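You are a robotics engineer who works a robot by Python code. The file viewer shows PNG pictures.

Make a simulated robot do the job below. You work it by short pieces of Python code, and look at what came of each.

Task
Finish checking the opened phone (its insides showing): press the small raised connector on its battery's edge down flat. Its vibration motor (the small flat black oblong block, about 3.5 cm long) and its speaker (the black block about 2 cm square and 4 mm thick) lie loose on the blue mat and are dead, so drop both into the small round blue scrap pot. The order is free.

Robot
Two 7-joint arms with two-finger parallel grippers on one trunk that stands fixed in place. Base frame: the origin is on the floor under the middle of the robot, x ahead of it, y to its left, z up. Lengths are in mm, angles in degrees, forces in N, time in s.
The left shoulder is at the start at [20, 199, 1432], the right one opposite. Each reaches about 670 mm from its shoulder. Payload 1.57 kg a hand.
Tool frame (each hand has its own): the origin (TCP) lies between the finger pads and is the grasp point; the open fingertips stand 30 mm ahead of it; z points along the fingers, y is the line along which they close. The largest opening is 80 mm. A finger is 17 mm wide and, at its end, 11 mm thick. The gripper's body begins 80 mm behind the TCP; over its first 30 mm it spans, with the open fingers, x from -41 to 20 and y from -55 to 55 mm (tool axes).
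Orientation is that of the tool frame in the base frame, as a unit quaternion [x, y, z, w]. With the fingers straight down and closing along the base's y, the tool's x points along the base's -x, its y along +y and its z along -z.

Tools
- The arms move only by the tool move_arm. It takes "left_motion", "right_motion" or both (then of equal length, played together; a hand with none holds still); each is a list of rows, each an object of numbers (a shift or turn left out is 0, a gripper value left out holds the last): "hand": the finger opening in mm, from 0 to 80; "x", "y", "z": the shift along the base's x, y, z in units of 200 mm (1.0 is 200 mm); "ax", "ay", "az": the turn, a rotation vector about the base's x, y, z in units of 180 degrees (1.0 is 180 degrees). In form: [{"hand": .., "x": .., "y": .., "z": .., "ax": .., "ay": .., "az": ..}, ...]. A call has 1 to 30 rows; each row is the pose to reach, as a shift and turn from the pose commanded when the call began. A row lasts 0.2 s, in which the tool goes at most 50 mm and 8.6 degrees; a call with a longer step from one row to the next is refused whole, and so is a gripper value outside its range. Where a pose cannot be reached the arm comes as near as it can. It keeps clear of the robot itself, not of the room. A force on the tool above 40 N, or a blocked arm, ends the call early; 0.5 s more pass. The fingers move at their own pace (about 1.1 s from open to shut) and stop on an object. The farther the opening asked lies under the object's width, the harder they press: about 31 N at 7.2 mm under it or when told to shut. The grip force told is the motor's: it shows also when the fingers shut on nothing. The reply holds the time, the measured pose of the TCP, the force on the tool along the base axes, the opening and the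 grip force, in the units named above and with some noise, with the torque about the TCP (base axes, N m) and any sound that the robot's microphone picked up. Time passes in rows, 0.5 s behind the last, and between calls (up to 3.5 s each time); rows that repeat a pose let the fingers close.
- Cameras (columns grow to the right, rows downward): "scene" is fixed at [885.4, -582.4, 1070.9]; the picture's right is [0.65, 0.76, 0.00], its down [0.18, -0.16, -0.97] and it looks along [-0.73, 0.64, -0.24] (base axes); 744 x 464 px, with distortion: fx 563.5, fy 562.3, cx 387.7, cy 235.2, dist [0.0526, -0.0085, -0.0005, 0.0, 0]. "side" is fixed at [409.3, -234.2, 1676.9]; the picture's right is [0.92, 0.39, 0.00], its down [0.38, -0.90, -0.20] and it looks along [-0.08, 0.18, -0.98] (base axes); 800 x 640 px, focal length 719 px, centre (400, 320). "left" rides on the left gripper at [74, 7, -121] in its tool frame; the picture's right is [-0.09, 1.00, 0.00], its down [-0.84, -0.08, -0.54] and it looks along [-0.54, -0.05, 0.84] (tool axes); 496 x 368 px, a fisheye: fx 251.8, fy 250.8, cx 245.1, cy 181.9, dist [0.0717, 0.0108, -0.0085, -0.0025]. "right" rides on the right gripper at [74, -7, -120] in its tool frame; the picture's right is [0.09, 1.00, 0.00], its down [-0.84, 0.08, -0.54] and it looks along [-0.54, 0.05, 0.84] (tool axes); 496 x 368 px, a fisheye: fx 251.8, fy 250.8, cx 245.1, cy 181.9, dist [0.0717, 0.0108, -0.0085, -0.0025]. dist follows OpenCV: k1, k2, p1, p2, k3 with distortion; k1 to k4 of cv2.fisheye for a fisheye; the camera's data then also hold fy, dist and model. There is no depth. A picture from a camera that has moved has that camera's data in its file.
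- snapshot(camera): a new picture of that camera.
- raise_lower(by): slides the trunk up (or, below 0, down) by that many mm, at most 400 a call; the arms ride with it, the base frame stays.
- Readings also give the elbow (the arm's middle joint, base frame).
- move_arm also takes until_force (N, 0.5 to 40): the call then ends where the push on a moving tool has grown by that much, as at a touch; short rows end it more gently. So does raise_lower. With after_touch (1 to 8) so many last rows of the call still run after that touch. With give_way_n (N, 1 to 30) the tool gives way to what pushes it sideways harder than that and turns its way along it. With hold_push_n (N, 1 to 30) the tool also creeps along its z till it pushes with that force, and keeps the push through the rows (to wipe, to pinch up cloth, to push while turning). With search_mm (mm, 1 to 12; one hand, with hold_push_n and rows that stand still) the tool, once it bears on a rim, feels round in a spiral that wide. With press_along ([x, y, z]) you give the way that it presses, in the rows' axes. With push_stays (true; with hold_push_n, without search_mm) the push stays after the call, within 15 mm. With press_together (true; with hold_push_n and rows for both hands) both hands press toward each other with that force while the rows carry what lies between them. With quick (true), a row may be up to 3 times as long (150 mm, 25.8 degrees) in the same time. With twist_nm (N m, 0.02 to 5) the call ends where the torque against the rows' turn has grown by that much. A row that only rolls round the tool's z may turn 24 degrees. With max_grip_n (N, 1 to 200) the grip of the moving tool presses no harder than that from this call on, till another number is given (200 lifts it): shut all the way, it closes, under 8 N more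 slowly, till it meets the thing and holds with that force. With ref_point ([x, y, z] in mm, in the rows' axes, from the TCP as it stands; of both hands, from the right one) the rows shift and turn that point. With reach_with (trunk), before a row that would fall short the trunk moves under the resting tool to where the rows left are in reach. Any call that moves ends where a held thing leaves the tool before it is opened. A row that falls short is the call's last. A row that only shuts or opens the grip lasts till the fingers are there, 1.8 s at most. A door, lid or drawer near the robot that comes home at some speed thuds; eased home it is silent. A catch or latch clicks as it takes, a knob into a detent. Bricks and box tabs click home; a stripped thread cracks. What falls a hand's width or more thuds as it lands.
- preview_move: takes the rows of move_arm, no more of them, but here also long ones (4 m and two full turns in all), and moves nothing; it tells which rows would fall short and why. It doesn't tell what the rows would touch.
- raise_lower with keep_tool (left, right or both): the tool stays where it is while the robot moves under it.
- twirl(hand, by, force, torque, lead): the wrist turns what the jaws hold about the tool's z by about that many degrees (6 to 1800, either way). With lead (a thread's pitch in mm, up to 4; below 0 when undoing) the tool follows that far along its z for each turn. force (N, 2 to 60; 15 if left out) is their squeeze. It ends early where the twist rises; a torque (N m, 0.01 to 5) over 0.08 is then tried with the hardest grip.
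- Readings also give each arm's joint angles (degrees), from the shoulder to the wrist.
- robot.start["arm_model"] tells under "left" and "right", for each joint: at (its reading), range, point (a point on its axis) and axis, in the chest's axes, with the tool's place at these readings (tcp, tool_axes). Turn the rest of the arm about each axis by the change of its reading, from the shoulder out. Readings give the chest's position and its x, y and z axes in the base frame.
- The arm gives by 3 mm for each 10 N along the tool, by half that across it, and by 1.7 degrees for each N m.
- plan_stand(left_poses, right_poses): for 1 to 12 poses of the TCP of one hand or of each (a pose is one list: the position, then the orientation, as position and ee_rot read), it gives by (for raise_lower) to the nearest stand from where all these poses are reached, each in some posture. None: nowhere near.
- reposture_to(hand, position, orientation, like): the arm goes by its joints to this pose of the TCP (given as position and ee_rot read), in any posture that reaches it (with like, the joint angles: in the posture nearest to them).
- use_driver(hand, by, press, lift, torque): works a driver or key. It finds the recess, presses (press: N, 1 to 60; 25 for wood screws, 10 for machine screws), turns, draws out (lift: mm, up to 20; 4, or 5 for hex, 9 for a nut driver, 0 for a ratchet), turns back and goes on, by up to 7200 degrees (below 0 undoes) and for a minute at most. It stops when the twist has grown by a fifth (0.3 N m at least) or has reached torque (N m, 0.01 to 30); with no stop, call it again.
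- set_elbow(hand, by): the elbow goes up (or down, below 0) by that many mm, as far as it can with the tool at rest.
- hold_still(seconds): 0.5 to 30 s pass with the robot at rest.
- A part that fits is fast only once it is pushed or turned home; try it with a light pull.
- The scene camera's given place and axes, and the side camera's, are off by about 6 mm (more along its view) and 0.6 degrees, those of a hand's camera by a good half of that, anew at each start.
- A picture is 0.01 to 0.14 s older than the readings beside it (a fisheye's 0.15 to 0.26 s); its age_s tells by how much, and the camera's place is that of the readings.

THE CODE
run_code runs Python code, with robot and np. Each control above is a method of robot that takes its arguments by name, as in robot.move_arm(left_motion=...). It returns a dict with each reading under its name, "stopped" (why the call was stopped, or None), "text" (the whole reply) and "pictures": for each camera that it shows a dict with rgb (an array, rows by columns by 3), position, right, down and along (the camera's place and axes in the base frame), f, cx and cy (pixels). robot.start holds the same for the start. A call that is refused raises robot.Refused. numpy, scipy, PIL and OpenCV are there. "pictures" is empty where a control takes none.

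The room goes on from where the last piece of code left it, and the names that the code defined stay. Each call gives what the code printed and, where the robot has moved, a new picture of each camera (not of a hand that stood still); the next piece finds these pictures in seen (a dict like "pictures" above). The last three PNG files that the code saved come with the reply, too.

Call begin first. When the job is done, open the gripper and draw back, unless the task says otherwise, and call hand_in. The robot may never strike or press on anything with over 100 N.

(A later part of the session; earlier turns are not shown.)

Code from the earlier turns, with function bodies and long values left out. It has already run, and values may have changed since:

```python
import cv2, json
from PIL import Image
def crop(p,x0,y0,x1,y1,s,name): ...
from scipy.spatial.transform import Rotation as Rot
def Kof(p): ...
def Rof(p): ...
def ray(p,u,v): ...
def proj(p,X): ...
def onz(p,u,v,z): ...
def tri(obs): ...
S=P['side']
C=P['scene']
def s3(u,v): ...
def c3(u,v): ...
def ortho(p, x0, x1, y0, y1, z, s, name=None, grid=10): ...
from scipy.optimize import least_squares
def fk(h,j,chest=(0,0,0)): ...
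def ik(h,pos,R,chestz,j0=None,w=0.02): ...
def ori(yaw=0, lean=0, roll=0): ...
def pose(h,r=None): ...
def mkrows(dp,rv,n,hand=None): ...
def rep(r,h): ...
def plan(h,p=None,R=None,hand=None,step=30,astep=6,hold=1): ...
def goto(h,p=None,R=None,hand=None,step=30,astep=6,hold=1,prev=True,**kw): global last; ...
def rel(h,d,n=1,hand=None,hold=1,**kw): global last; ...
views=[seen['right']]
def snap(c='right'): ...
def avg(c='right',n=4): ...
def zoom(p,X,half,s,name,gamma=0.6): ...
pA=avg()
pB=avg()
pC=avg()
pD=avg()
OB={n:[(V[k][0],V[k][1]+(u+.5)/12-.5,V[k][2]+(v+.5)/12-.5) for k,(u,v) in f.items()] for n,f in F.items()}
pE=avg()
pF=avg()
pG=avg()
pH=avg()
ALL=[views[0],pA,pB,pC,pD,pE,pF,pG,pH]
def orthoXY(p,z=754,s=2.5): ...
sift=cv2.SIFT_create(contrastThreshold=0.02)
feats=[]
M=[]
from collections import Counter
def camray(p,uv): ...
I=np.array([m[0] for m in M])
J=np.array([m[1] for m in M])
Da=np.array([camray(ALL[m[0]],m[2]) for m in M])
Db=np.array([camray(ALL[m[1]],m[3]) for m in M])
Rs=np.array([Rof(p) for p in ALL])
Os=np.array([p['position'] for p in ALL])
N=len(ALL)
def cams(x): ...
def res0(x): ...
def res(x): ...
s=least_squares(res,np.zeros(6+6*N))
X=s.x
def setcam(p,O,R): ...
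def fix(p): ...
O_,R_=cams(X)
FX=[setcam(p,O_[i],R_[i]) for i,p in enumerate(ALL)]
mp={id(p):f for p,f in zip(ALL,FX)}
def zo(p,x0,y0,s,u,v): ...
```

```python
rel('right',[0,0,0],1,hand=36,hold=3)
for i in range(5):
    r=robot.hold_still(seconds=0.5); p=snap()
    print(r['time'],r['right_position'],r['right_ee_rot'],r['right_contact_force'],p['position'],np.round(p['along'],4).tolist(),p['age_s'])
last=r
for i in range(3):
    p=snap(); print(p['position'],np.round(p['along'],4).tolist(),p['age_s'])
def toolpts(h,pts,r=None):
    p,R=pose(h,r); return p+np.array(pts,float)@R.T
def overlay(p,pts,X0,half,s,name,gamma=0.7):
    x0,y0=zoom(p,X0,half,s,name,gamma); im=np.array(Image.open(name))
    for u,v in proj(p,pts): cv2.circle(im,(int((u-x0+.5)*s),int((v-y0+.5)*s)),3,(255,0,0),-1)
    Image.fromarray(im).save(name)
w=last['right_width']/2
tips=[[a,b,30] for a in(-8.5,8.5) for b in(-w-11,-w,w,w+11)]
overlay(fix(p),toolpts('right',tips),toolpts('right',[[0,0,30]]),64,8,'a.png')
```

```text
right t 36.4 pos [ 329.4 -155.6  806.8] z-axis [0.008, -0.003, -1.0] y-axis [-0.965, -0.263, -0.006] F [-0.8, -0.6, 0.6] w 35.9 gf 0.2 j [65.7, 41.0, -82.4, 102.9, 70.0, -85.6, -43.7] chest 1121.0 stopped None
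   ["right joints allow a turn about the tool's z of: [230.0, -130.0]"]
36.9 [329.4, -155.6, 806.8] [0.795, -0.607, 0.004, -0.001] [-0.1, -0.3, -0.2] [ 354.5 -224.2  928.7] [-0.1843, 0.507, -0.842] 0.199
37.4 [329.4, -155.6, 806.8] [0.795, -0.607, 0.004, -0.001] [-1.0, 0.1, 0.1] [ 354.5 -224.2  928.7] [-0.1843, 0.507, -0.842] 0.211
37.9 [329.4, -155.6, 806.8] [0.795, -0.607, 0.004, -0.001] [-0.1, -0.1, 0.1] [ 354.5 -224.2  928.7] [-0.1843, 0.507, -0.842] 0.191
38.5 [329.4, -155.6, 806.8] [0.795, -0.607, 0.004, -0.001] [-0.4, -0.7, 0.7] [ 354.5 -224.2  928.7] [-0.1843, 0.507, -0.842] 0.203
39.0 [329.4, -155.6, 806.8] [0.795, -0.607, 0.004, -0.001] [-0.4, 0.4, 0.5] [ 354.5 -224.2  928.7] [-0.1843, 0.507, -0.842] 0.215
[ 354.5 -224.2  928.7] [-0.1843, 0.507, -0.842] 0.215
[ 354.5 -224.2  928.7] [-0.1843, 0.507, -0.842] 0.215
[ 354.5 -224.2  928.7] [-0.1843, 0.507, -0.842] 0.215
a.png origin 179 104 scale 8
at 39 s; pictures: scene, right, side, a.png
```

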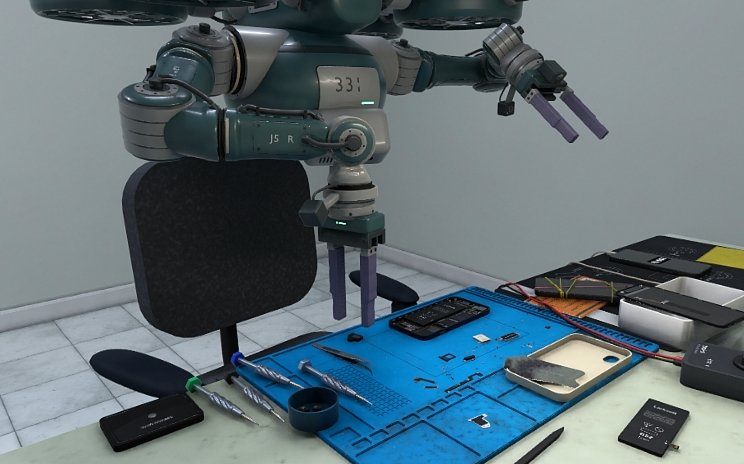

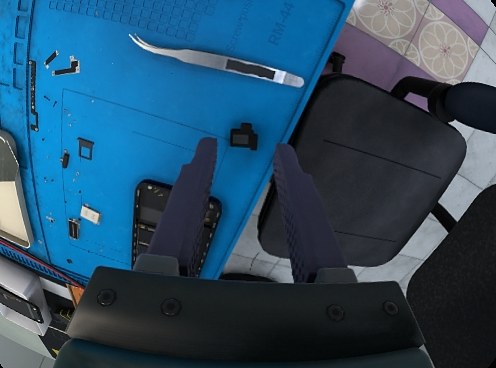

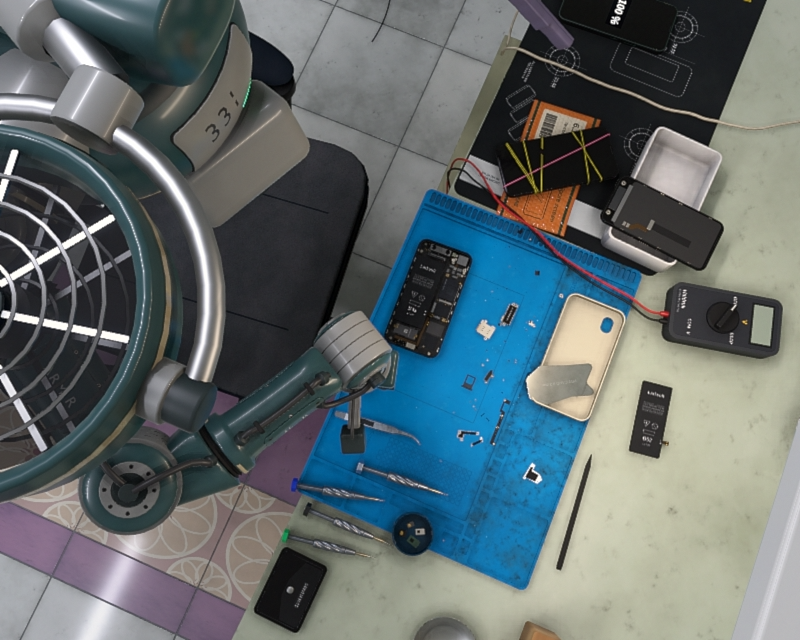

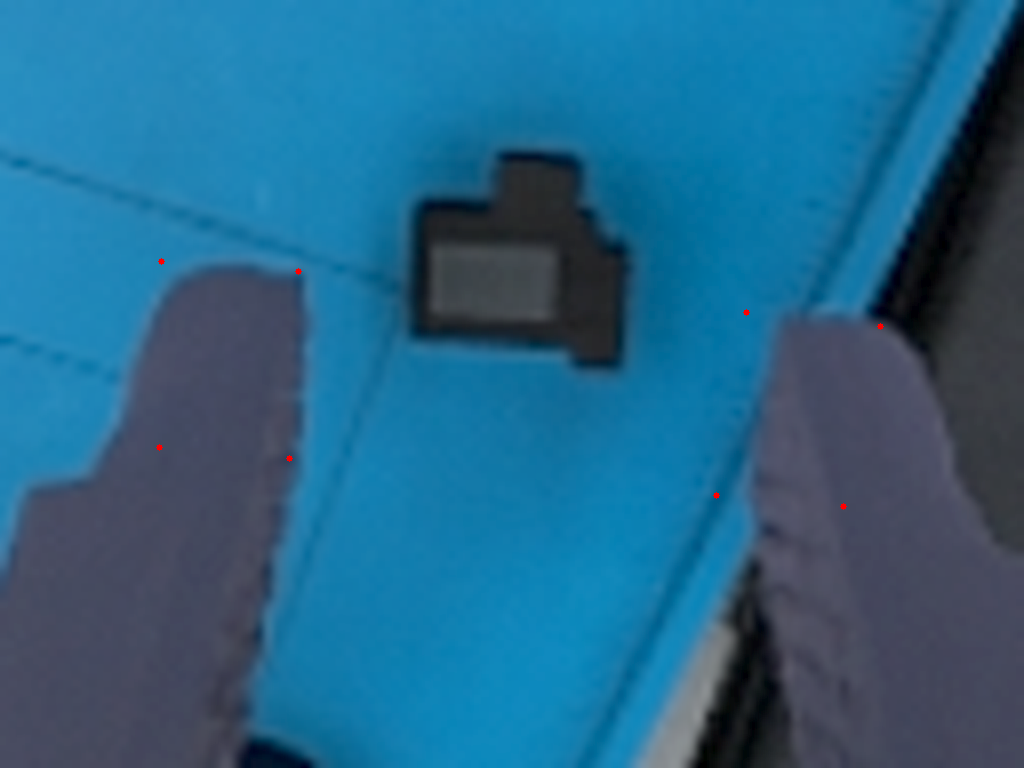

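```python
pf=fix(p)
def zz(p,x0,y0,s,u,v,z): return onz(p,x0+(u+.5)/s-.5,y0+(v+.5)/s-.5,z)
cs=[zz(pf,179,104,8,u,v,754) for u,v in [(417,212),(413,337),(628,255),(622,367)]]
print(cs, np.mean(cs,0))
goto('right',[329.8,-154.3,791],ori(104,0),hand=29,step=6,hold=3)
p=snap(); pf=fix(p)
w=last['right_width']/2
tips=[[a,b,30] for a in(-8.5,8.5) for b in(-w-11,-w,w,w+11)]
overlay(pf,toolpts('right',tips),toolpts('right',[[0,0,30]]),64,8,'a.png')
```

```text
[array([ 340.3, -158.4,  754. ]), array([ 336.5, -146.5,  754. ]), array([ 321. , -161.4,  754. ]), array([ 317.2, -150.7,  754. ])] [ 328.7 -154.2  754. ]
right t 40.2 pos [ 330.3 -153.7  790.5] z-axis [-0.005, -0.003, -1.0] y-axis [-0.971, -0.24, 0.006] F [-0.1, 0.7, 0.1] w 28.8 gf 0.0 j [64.0, 39.6, -83.1, 99.8, 68.9, -84.0, -43.8] chest 1121.0 stopped None
   ["right joints allow a turn about the tool's z of: [240.0, -130.0]"]
a.png origin 177 105 scale 8
at 40 s; pictures: scene, right, side, a.png
```

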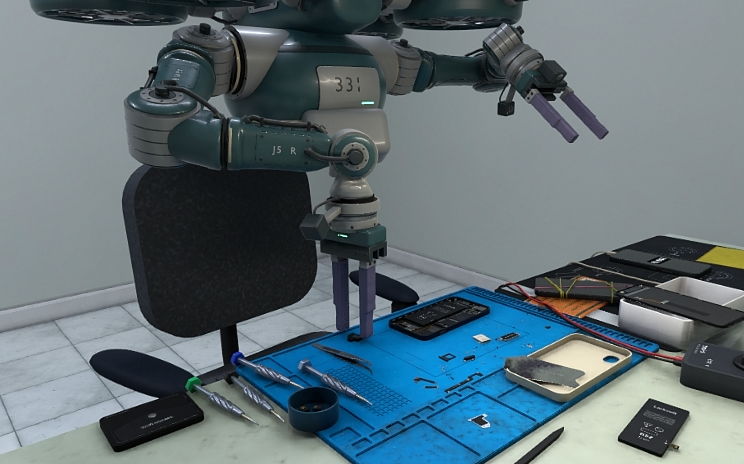

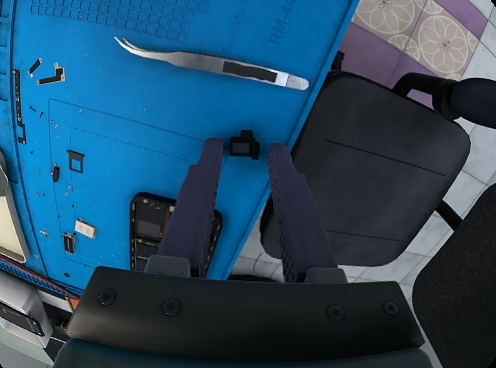

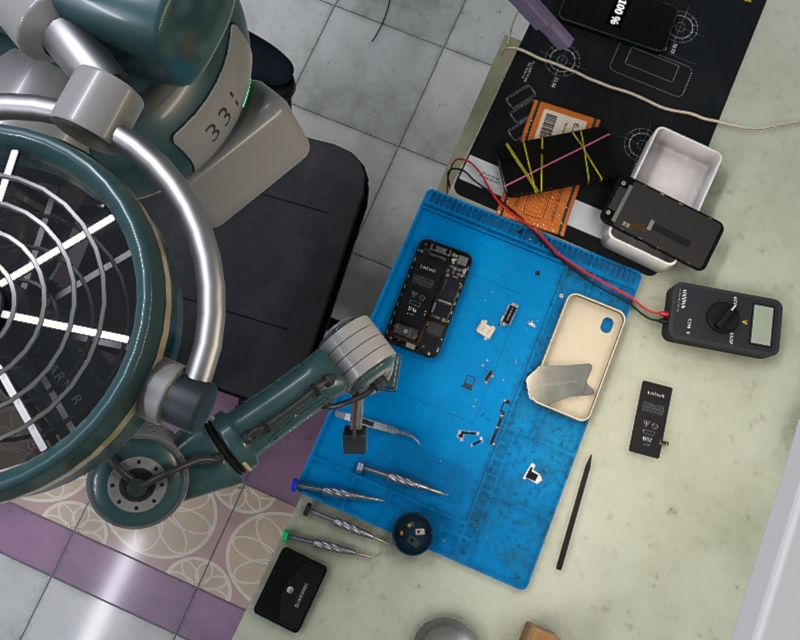

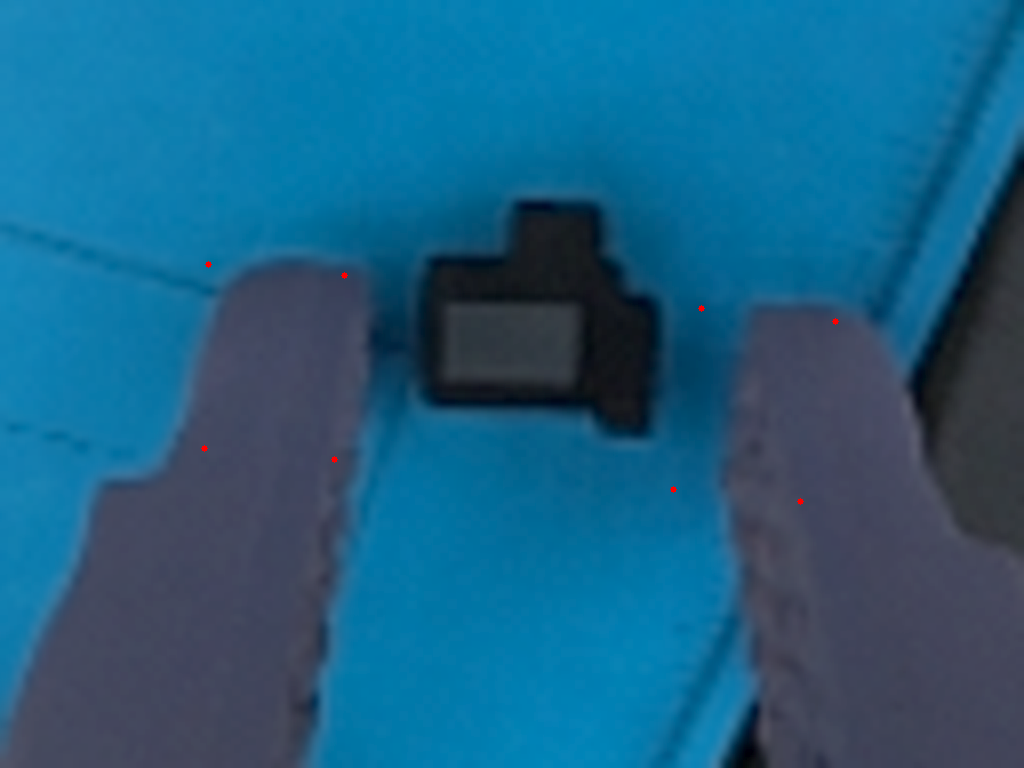

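```python
rel('right',[0.8,0,-4],2,hold=1)
rel('right',[0,0,-10],14,hold=0,until_force=2.5)
last=robot.hold_still(seconds=0.6); rep(last,'right')
p=snap(); zoom(fix(p),toolpts('right',[[0,0,30]]),64,8,'a.png')
```

```text
right t 41.1 pos [ 331.2 -153.4  788.1] z-axis [-0.005, -0.003, -1.0] y-axis [-0.971, -0.24, 0.006] F [-0.1, -0.6, 0.4] w 28.8 gf 0.1 j [63.6, 39.3, -83.3, 99.1, 68.5, -83.5, -44.0] chest 1121.0 stopped None
   ["right joints allow a turn about the tool's z of: [240.0, -130.0]"]
right t 43.1 pos [ 330.1 -154.2  785. ] z-axis [-0.007, -0.002, -1.0] y-axis [-0.971, -0.24, 0.007] F [0.3, 0.3, 0.2] w 29.4 gf 0.2 j [63.3, 39.2, -83.4, 98.7, 68.3, -83.2, -44.2] chest 1121.0 stopped stopped in row 8 (right hand): the force on the tool changed by as much as was asked; the commanded pose now lies on the row's line, as far along as the tool got
   ["right joints allow a turn about the tool's z of: [240.0, -130.0]", "stopped in row 8 (right hand): the force on the tool changed by as much as was asked; the commanded pose now lies on the row's line, as far along as the tool got"]
right t 43.7 pos [ 330.1 -154.3  785. ] z-axis [-0.007, -0.002, -1.0] y-axis [-0.971, -0.24, 0.007] F [-0.8, -0.1, 0.9] w 28.7 gf 0.2 j [63.3, 39.2, -83.4, 98.7, 68.3, -83.1, -44.2] chest 1121.0 stopped None
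a.png origin 177 106 scale 8
at 44 s; pictures: scene, right, side, a.png
```

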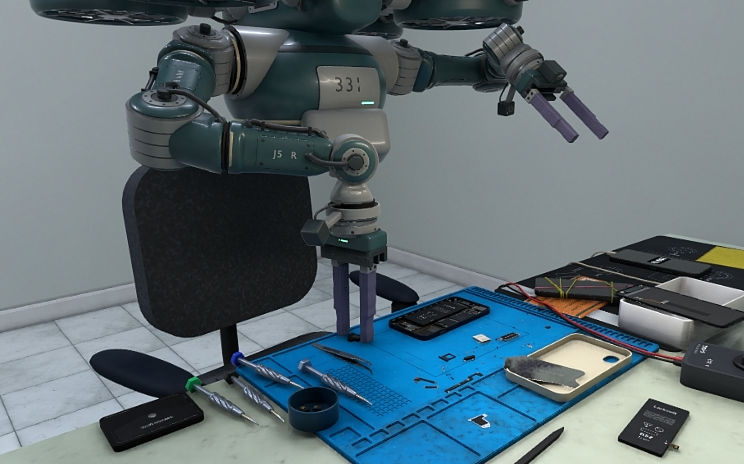

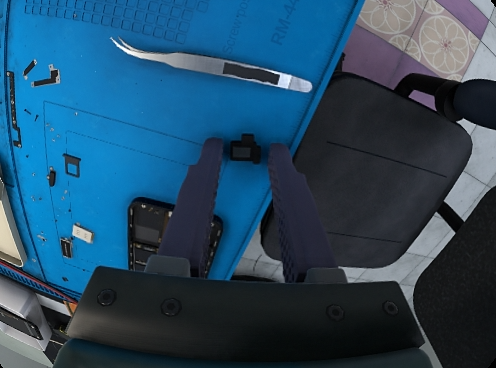

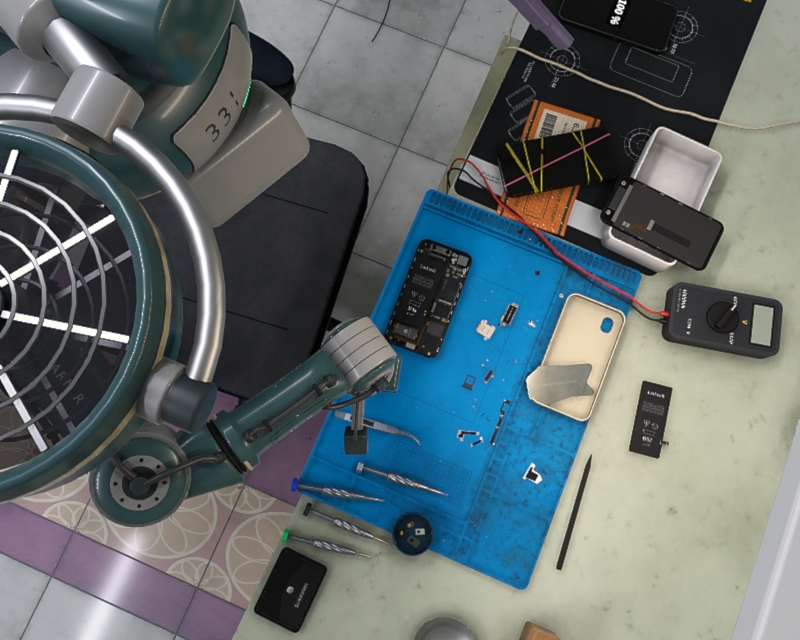

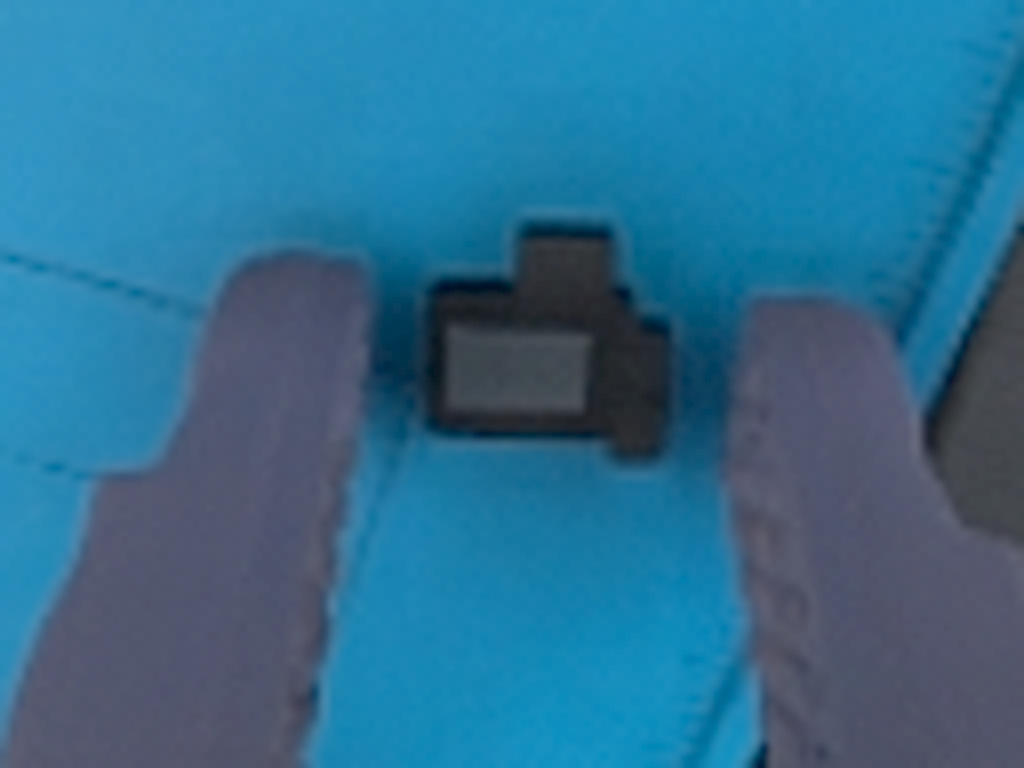

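```python
for i in range(4):
    rel('right',[0,0,-1],1,hold=4)
    if last['right_contact_force'][2]>3: break
p=snap(); zoom(fix(p),toolpts('right',[[0,0,30]]),64,8,'a.png')
```

```text
right t 44.8 pos [ 330.1 -154.3  784.9] z-axis [-0.007, -0.002, -1.0] y-axis [-0.971, -0.24, 0.007] F [-0.4, 0.3, 2.0] w 28.8 gf 0.0 j [63.3, 39.1, -83.4, 98.6, 68.4, -83.2, -44.3] chest 1121.1 stopped None
   ["right joints allow a turn about the tool's z of: [240.0, -130.0]"]
right t 45.9 pos [ 330.2 -154.3  784.6] z-axis [-0.011, -0.001, -1.0] y-axis [-0.97, -0.241, 0.011] F [-1.6, 0.2, 4.7] w 28.8 gf 1.2 j [63.2, 39.0, -83.4, 98.4, 68.5, -83.2, -44.4] chest 1121.1 stopped None
   ["right joints allow a turn about the tool's z of: [240.0, -130.0]"]
a.png origin 177 104 scale 8
at 46 s; pictures: scene, side, a.png
```

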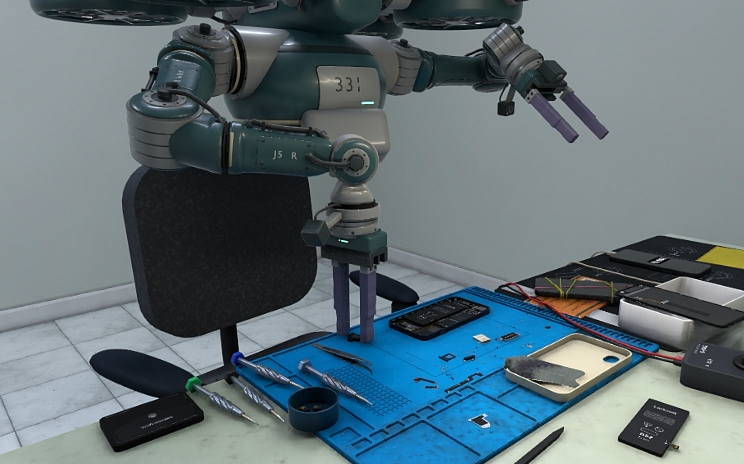

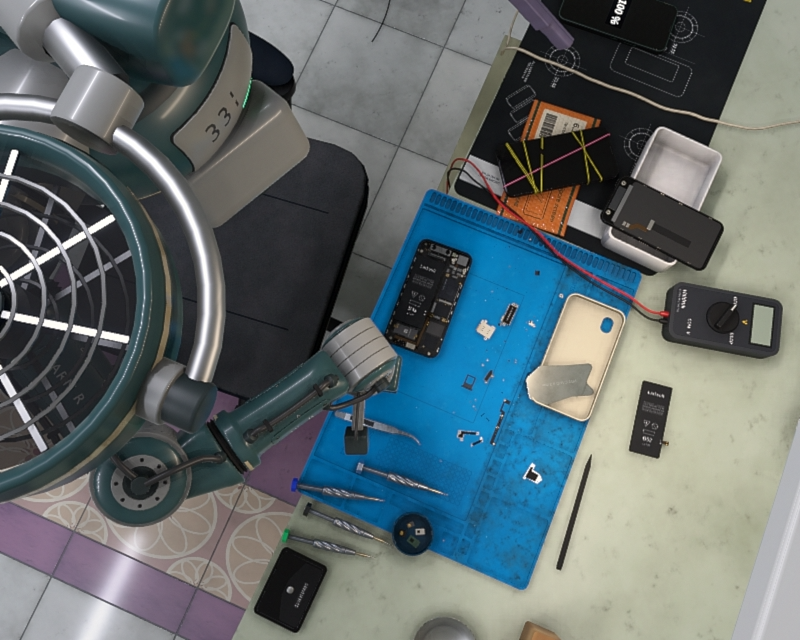

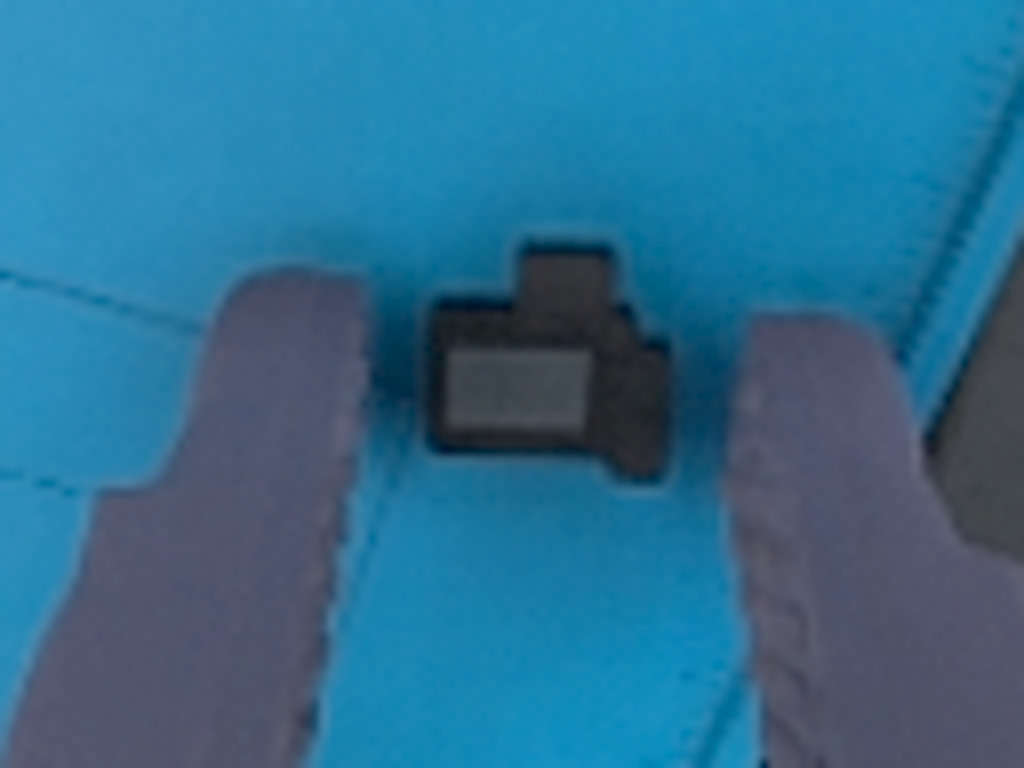

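```python
for i in range(2):
    r=robot.hold_still(seconds=1.5); print(r['right_contact_force'],r['right_ft_torque'])
rel('right',[0,0,4],2,hold=3)
for i in range(2):
    r=robot.hold_still(seconds=1.5); print(r['right_contact_force'],r['right_ft_torque'])
```

```text
[-0.4, 0.5, 4.2] [0.04, 0.12, 0.01]
[-1.2, -0.5, 5.4] [0.0, 0.14, 0.01]
right t 50.0 pos [ 331.2 -153.8  786.7] z-axis [-0.007, -0.002, -1.0] y-axis [-0.971, -0.24, 0.007] F [-0.4, 0.7, -0.3] w 29.0 gf 0.0 j [63.4, 39.3, -83.3, 99.0, 68.4, -83.4, -44.1] chest 1121.0 stopped None
   ["right joints allow a turn about the tool's z of: [240.0, -130.0]"]
[-0.2, -0.5, 0.1] [0.02, 0.02, -0.02]
[-0.2, -0.7, 0.1] [0.02, 0.01, -0.01]
at 53 s; pictures: scene, side
```

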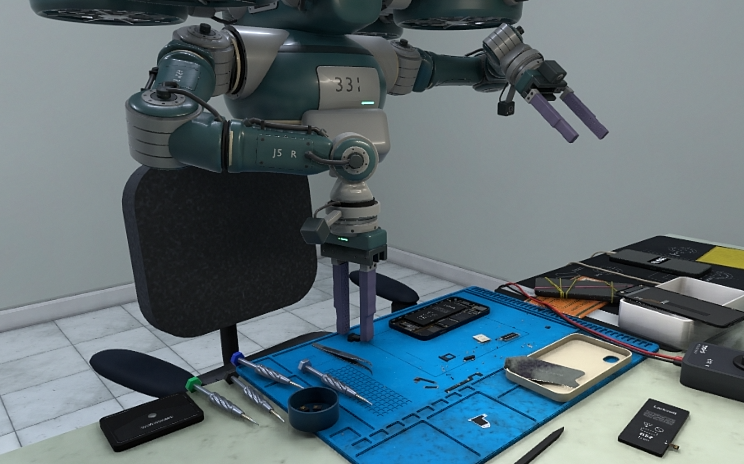

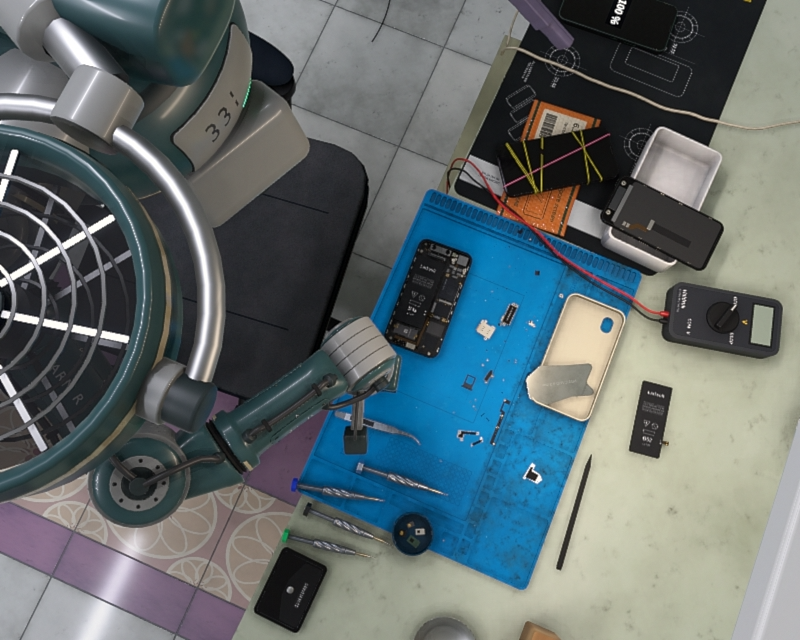

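```python
rel('right',[3.4,0.8,0],2,hold=2)
rel('right',[0,0,-8],14,hold=0,until_force=2.5)
rel('right',[0,0,-1.5],1,hold=4)
r=robot.hold_still(seconds=1.5); print(r['right_contact_force'],r['right_ft_torque'])
p=snap(); zoom(fix(p),toolpts('right',[[0,0,30]]),64,8,'a.png')
```

```text
right t 53.9 pos [ 335.6 -153.7  786.5] z-axis [-0.007, -0.002, -1.0] y-axis [-0.971, -0.24, 0.007] F [-0.8, -0.5, -0.7] w 29.0 gf 0.0 j [63.6, 38.6, -83.2, 97.7, 68.6, -83.4, -44.7] chest 1121.0 stopped None
   ["right joints allow a turn about the tool's z of: [240.0, -130.0]"]
right t 56.2 pos [ 334.2 -153.   783. ] z-axis [-0.007, -0.002, -1.0] y-axis [-0.971, -0.24, 0.007] F [-0.4, -0.5, 0.3] w 29.0 gf 0.1 j [63.2, 38.4, -83.4, 97.3, 68.2, -82.9, -44.8] chest 1121.0 stopped stopped in row 9 (right hand): the force on the tool changed by as much as was asked; the commanded pose now lies on the row's line, as far along as the tool got
   ["right joints allow a turn about the tool's z of: [240.0, -130.0]", "stopped in row 9 (right hand): the force on the tool changed by as much as was asked; the commanded pose now lies on the row's line, as far along as the tool got"]
right t 57.3 pos [ 334.3 -153.   782.9] z-axis [-0.007, -0.002, -1.0] y-axis [-0.971, -0.24, 0.007] F [-0.9, 0.3, 2.4] w 28.9 gf 0.1 j [63.1, 38.4, -83.4, 97.3, 68.1, -82.8, -44.8] chest 1121.1 stopped None
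   ["right joints allow a turn about the tool's z of: [240.0, -130.0]"]
[-1.0, -0.5, 1.9] [0.02, -0.02, -0.02]
a.png origin 177 106 scale 8
at 59 s; pictures: scene, right, side, a.png
```

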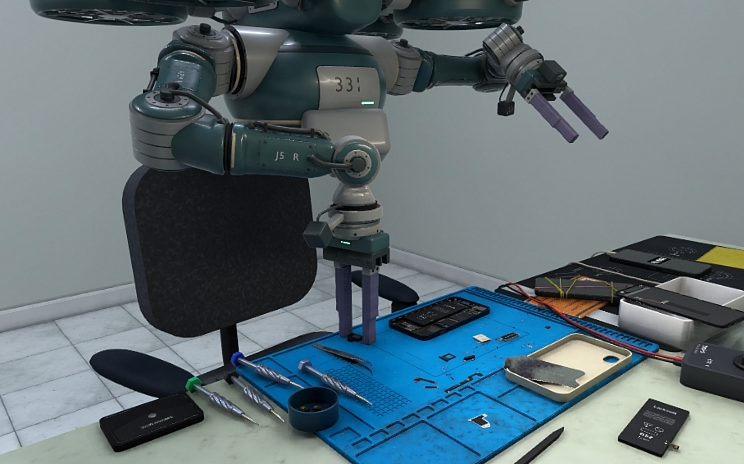

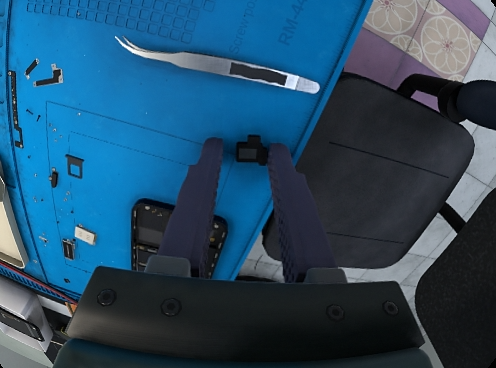

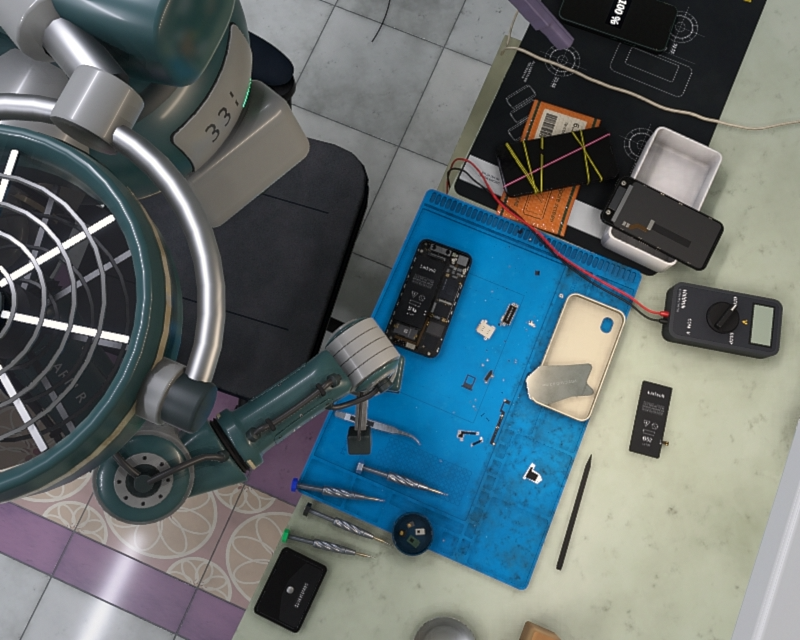

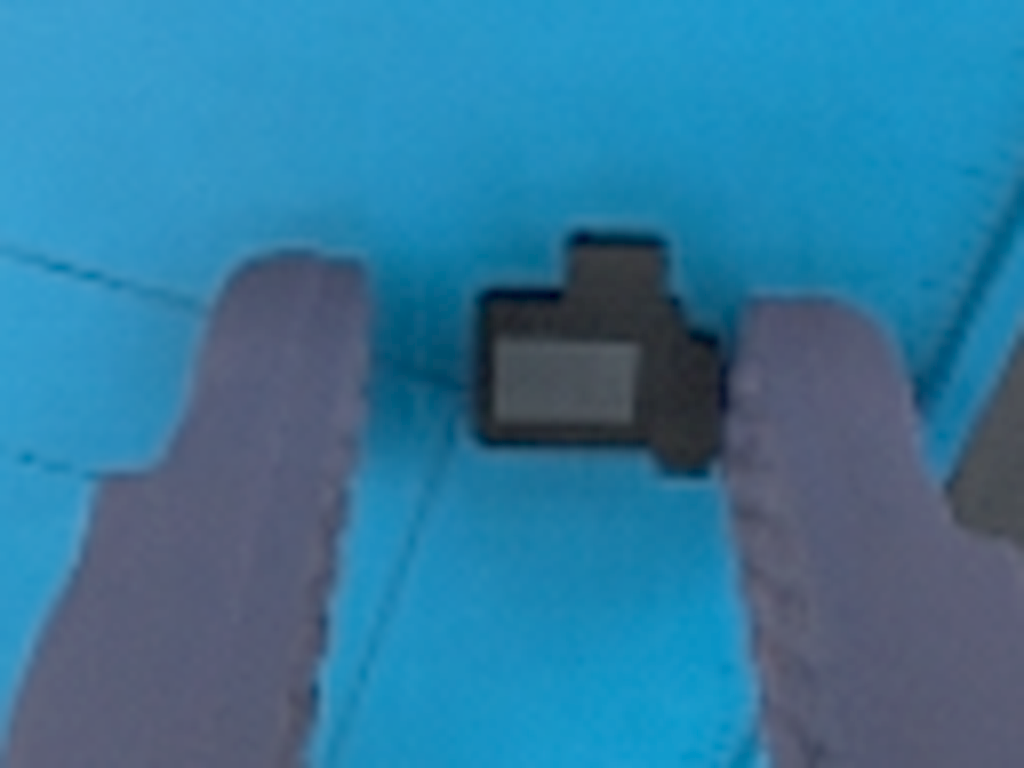

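```python
rel('right',[-1,-0.2,1.7],1,hold=3)
rel('right',[0,0,0],1,hand=0,hold=8,max_grip_n=12)
p=snap(); zoom(fix(p),toolpts('right',[[0,0,30]]),64,8,'a.png')
rel('right',[0,0,25],6,hold=2)
p=snap(); zoom(fix(p),toolpts('right',[[0,0,30]]),64,8,'b.png')
```

```text
right t 59.7 pos [ 331.9 -153.1  782.3] z-axis [-0.007, -0.002, -1.0] y-axis [-0.971, -0.24, 0.007] F [0.4, 0.3, -0.4] w 29.0 gf 0.0 j [63.1, 38.6, -83.4, 97.7, 68.1, -82.9, -44.6] chest 1121.0 stopped None
   ["right joints allow a turn about the tool's z of: [240.0, -130.0]"]
right t 62.5 pos [ 331.9 -153.1  782.4] z-axis [-0.007, -0.002, -1.0] y-axis [-0.971, -0.24, 0.007] F [0.5, -0.2, -0.5] w 19.1 gf 12.2 j [63.1, 38.6, -83.4, 97.7, 68.1, -82.9, -44.6] chest 1121.0 stopped None
   ["right joints allow a turn about the tool's z of: [240.0, -130.0]"]
a.png origin 180 105 scale 8
right t 64.2 pos [ 333.9 -153.6  807.3] z-axis [-0.007, -0.002, -1.0] y-axis [-0.971, -0.24, 0.007] F [0.4, 0.6, 0.0] w 19.1 gf 11.9 j [65.7, 39.7, -81.6, 100.7, 70.7, -86.5, -43.7] chest 1121.0 stopped None
   ["right joints allow a turn about the tool's z of: [230.0, -130.0]"]
b.png origin 176 103 scale 8
at 64 s; pictures: scene, right, side, a.png, b.png
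```

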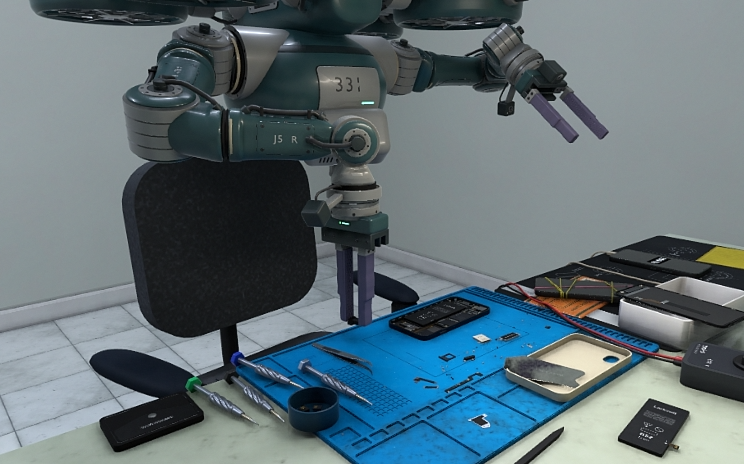

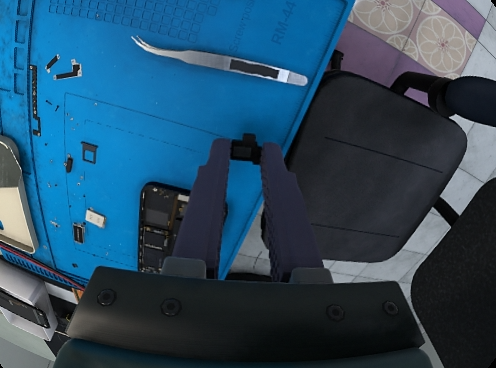

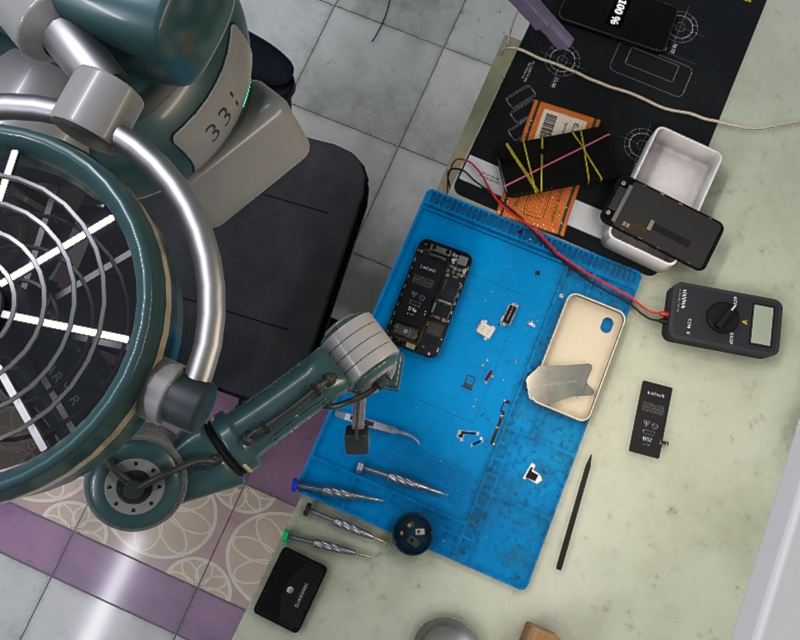

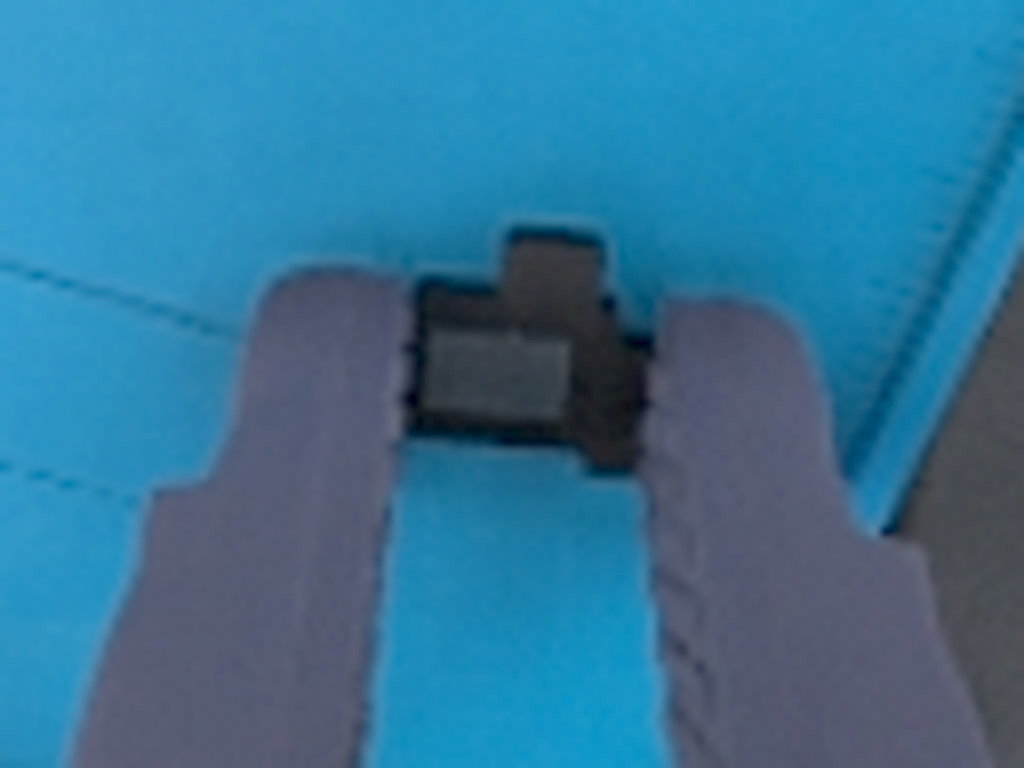

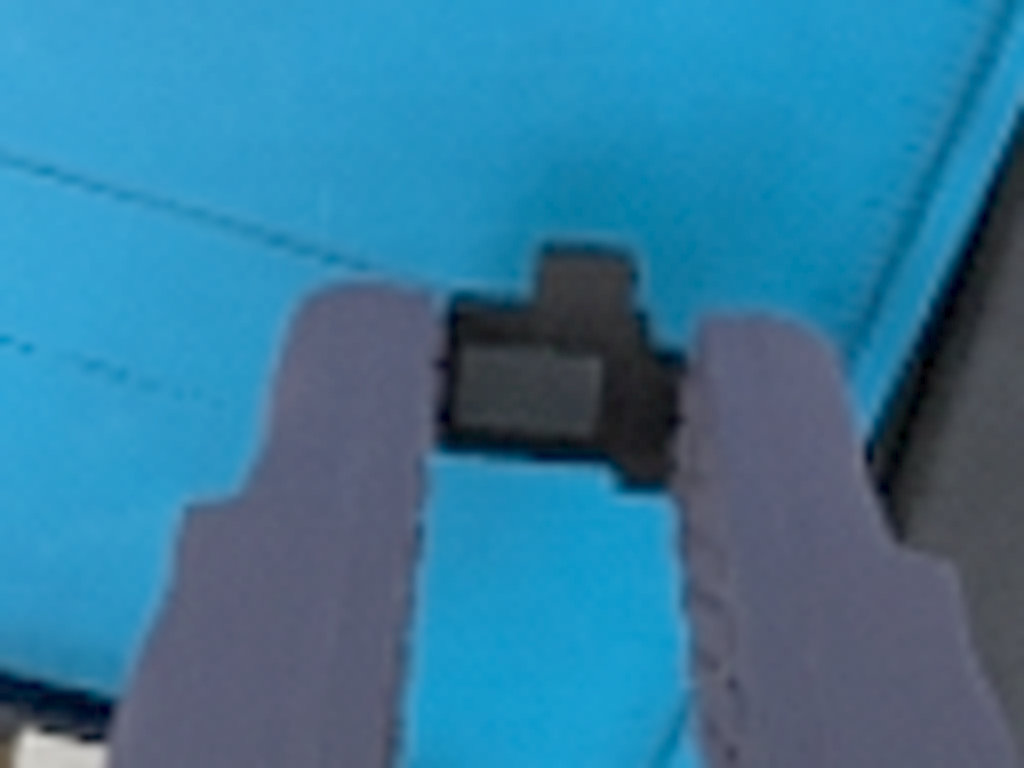

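```python
rim=[(150,420),(632,420),(390,203),(410,612),(210,258),(560,275),(575,555),(225,545)]
def circ(pts):
    pts=np.array(pts); A=np.c_[2*pts[:,:2],np.ones(len(pts))]; s=np.linalg.lstsq(A,(pts[:,:2]**2).sum(1),rcond=None)[0]; return s[:2],np.sqrt(s[2]+s[0]**2+s[1]**2)
for z in (770,774,778):
    print(z,circ([zz(mp[id(pF)],158,76,8,u,v,z) for u,v in rim]), onz(S,320+278/3,210+972/3,z), onz(C,270+152/3.5,270+455/3.5,z))
rel('right',[0,0,30],3,hold=0)
goto('right',[450,-302,835],ori(60,5,0),step=18,astep=5,hold=3)
p=snap(); pf=fix(p); zoom(pf,toolpts('right',[[0,0,45]]),64,8,'a.png')
```

```text
770 (array([ 459.9, -309.5]), np.float64(25.750558109809273)) [ 454.5 -302.3  770. ] [ 446.9 -302.   770. ]
774 (array([ 457.4, -309. ]), np.float64(25.188834118617844)) [ 454.3 -302.   774. ] [ 452.7 -305.7  774. ]
778 (array([ 454.9, -308.5]), np.float64(24.627110127431447)) [ 454.1 -301.7  778. ] [ 458.6 -309.5  778. ]
right t 65.3 pos [ 333.1 -153.8  838.7] z-axis [-0.007, -0.002, -1.0] y-axis [-0.971, -0.24, 0.007] F [0.3, -0.5, 0.1] w 19.1 gf 11.5 j [68.9, 40.6, -79.4, 103.5, 74.0, -90.7, -42.5] chest 1121.0 stopped None
   ["right joints allow a turn about the tool's z of: [220.0, -130.0]"]
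right t 68.2 pos [ 450.5 -300.9  835. ] z-axis [0.051, 0.075, -0.996] y-axis [-0.863, 0.505, -0.006] F [0.1, 0.5, -0.3] w 19.1 gf 11.7 j [71.9, 37.1, -70.5, 47.3, 77.7, -82.9, -51.9] chest 1121.0 stopped None
   ["right joints allow a turn about the tool's z of: [220.0, -120.0]"]
a.png origin 177 98 scale 8
at 68 s; pictures: scene, right, side, a.png
```

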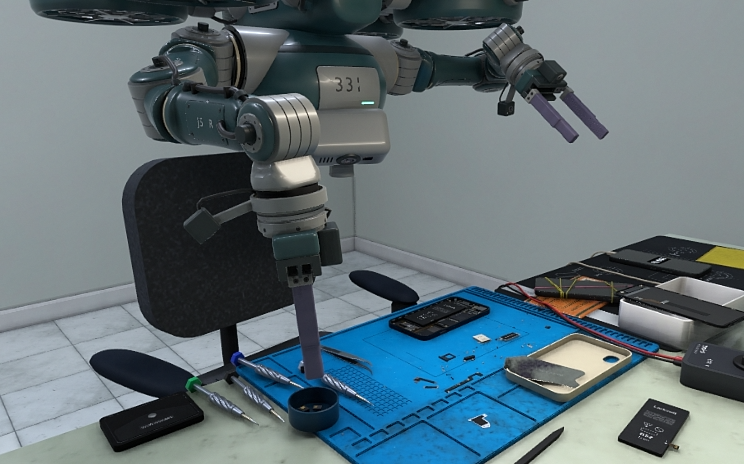

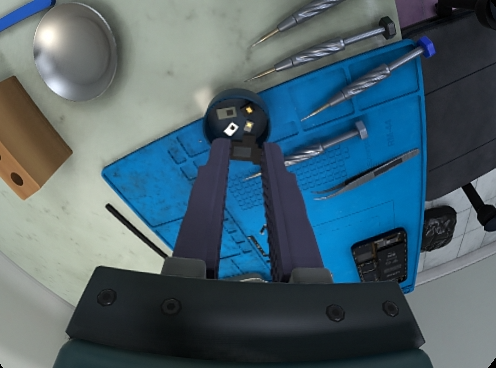

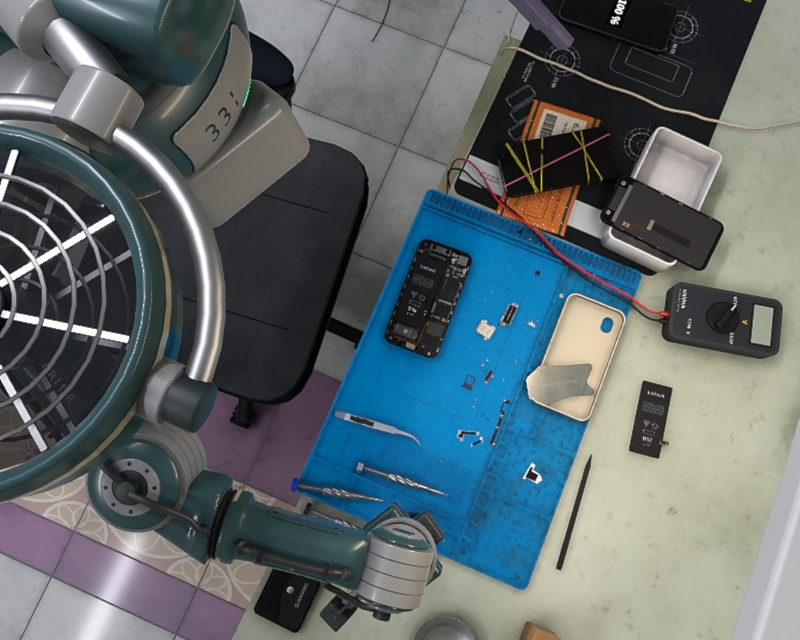

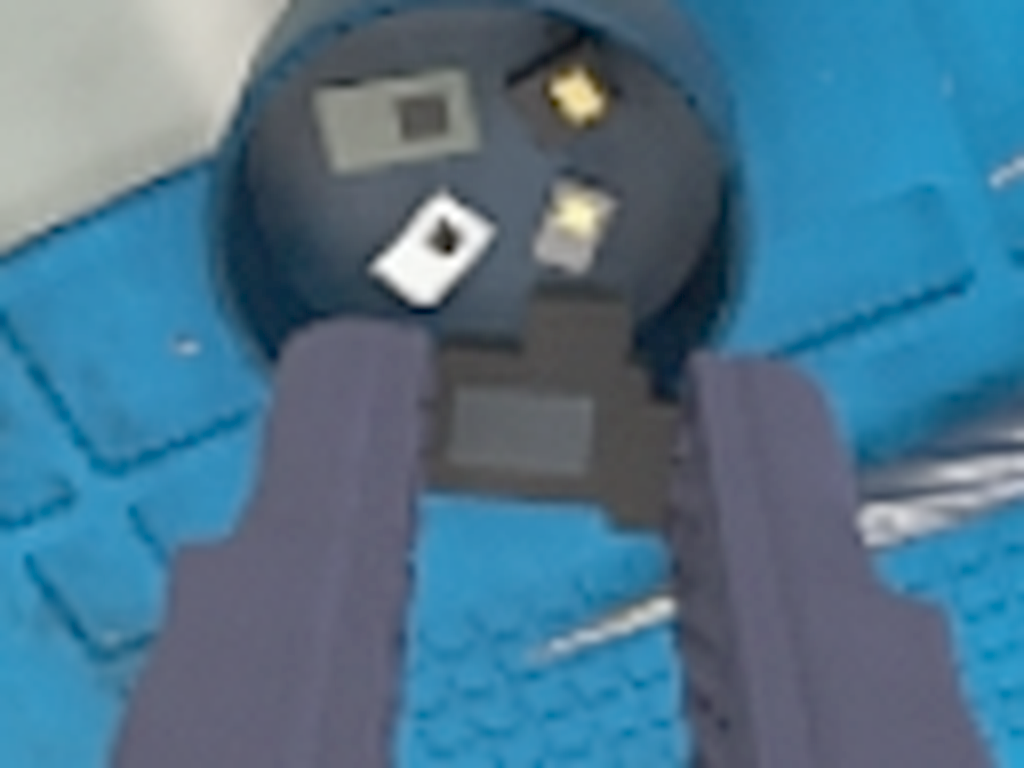

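```python
rim2=[(213,230),(745,230),(490,-3),(250,100),(700,85),(265,360),(720,335),(330,25),(620,25)]
for z in (770,774,778):
    print(z,circ([zz(pf,177,98,8,u,v,z) for u,v in rim2]))
for n,a,b in [('whitechip',(445,405),(442,237)),('greenchip',(330,362),(422,116)),('gold1',(360,255),(577,95)),('gold2',(475,302),(580,213))]:
    print(n,*tri([zo(pF,158,76,8,*a),zo(pf,177,98,8,*b)]))
# held part centre as seen by the same camera
print('tips',toolpts('right',[[0,0,28]]))
o,d=ray(pf,177+555/8,98+420/8); tp,tR=pose('right'); t=(26-(o-tp)@tR[:,2])/(d@tR[:,2]); print('part',o+t*d)
```

```text
770 (array([ 454.5, -303.2]), np.float64(25.481321834992965))
774 (array([ 453.5, -304.9]), np.float64(24.89821747886357))
778 (array([ 452.5, -306.5]), np.float64(24.315113122731866))
whitechip [ 458.5 -303.9  767.5] [0.3, 0.3]
greenchip [ 454.5 -316.2  767.5] [0.1, 0.1]
gold1 [ 440.2 -312.8  769.7] [0.3, 0.3]
gold2 [ 445.2 -301.1  768.5] [0.4, 0.4]
tips [[ 451.9 -298.8  807.1]]
part [ 446.1 -302.5  808.5]
at 68 s; pictures: none, as the robot has not moved
```

```python
TC=dict(p); TC['position']=np.array([74,-7,-120.]); TC['right']=np.array([0.0911,0.9959,0.0007]); TC['down']=np.array([-0.8363,0.0769,-0.5429]); TC['along']=np.array([-0.5407,0.0489,0.8398])
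for nm,c in (('nominal',TC),('fixed',fix(TC))):
    print(nm,[onz(c,u,v,30) for u,v in [(222.6,138.1),(270.3,142.7),(230.6,138.5),(263.2,141.6)]])
tp,tR=pose('right'); print('cam in tool',tR.T@(p['position']-tp),np.round(tR.T@Rof(p),3).T.tolist())
for z in (770,774,778):
    print(z,'raw',circ([zz(p,177,98,8,u,v,z) for u,v in rim2]),circ([zz(pF,158,76,8,u,v,z) for u,v in rim]))
print(last['right_position'],last['right_joint angles'],fk('right',last['right_joint angles'],last['chest position'])[0])
p2=snap(); print(p2['position'],p['position'])
Image.fromarray(p['rgb']).resize((1240,920),Image.BICUBIC).save('a.png')
sc=snap('scene'); crop(sc,260,330,380,450,7,'b.png')
```

```text
nominal [array([  9.6, -15.7,  30. ]), array([ 9.2, 15.3, 30. ]), array([  9.8, -10.6,  30. ]), array([ 9.6, 10.6, 30. ])]
fixed [array([ 10. , -13.8,  30. ]), array([ 9.8, 16.5, 30. ]), array([10.2, -8.7, 30. ]), array([10.1, 11.9, 30. ])]
cam in tool [  75.3   -6.2 -121. ] [[0.093, 0.996, -0.002], [-0.837, 0.077, -0.541], [-0.539, 0.052, 0.841]]
770 raw (array([ 456.1, -304.1]), np.float64(25.95928487094264)) (array([ 458.1, -312.6]), np.float64(26.102743653133672))
774 raw (array([ 455.1, -305.7]), np.float64(25.378215259954715)) (array([ 455.7, -312.1]), np.float64(25.545587972170587))
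778 raw (array([ 454.1, -307.4]), np.float64(24.797145648957514)) (array([ 453.3, -311.5]), np.float64(24.98843229120864))
[450.5, -300.9, 835.0] [71.9, 37.1, -70.5, 47.3, 77.7, -82.9, -51.9] [ 449.1 -301.4  834.7]
[ 411.8 -377.9  948.7] [ 411.8 -377.9  948.7]
at 68 s; pictures: a.png, b.png
```

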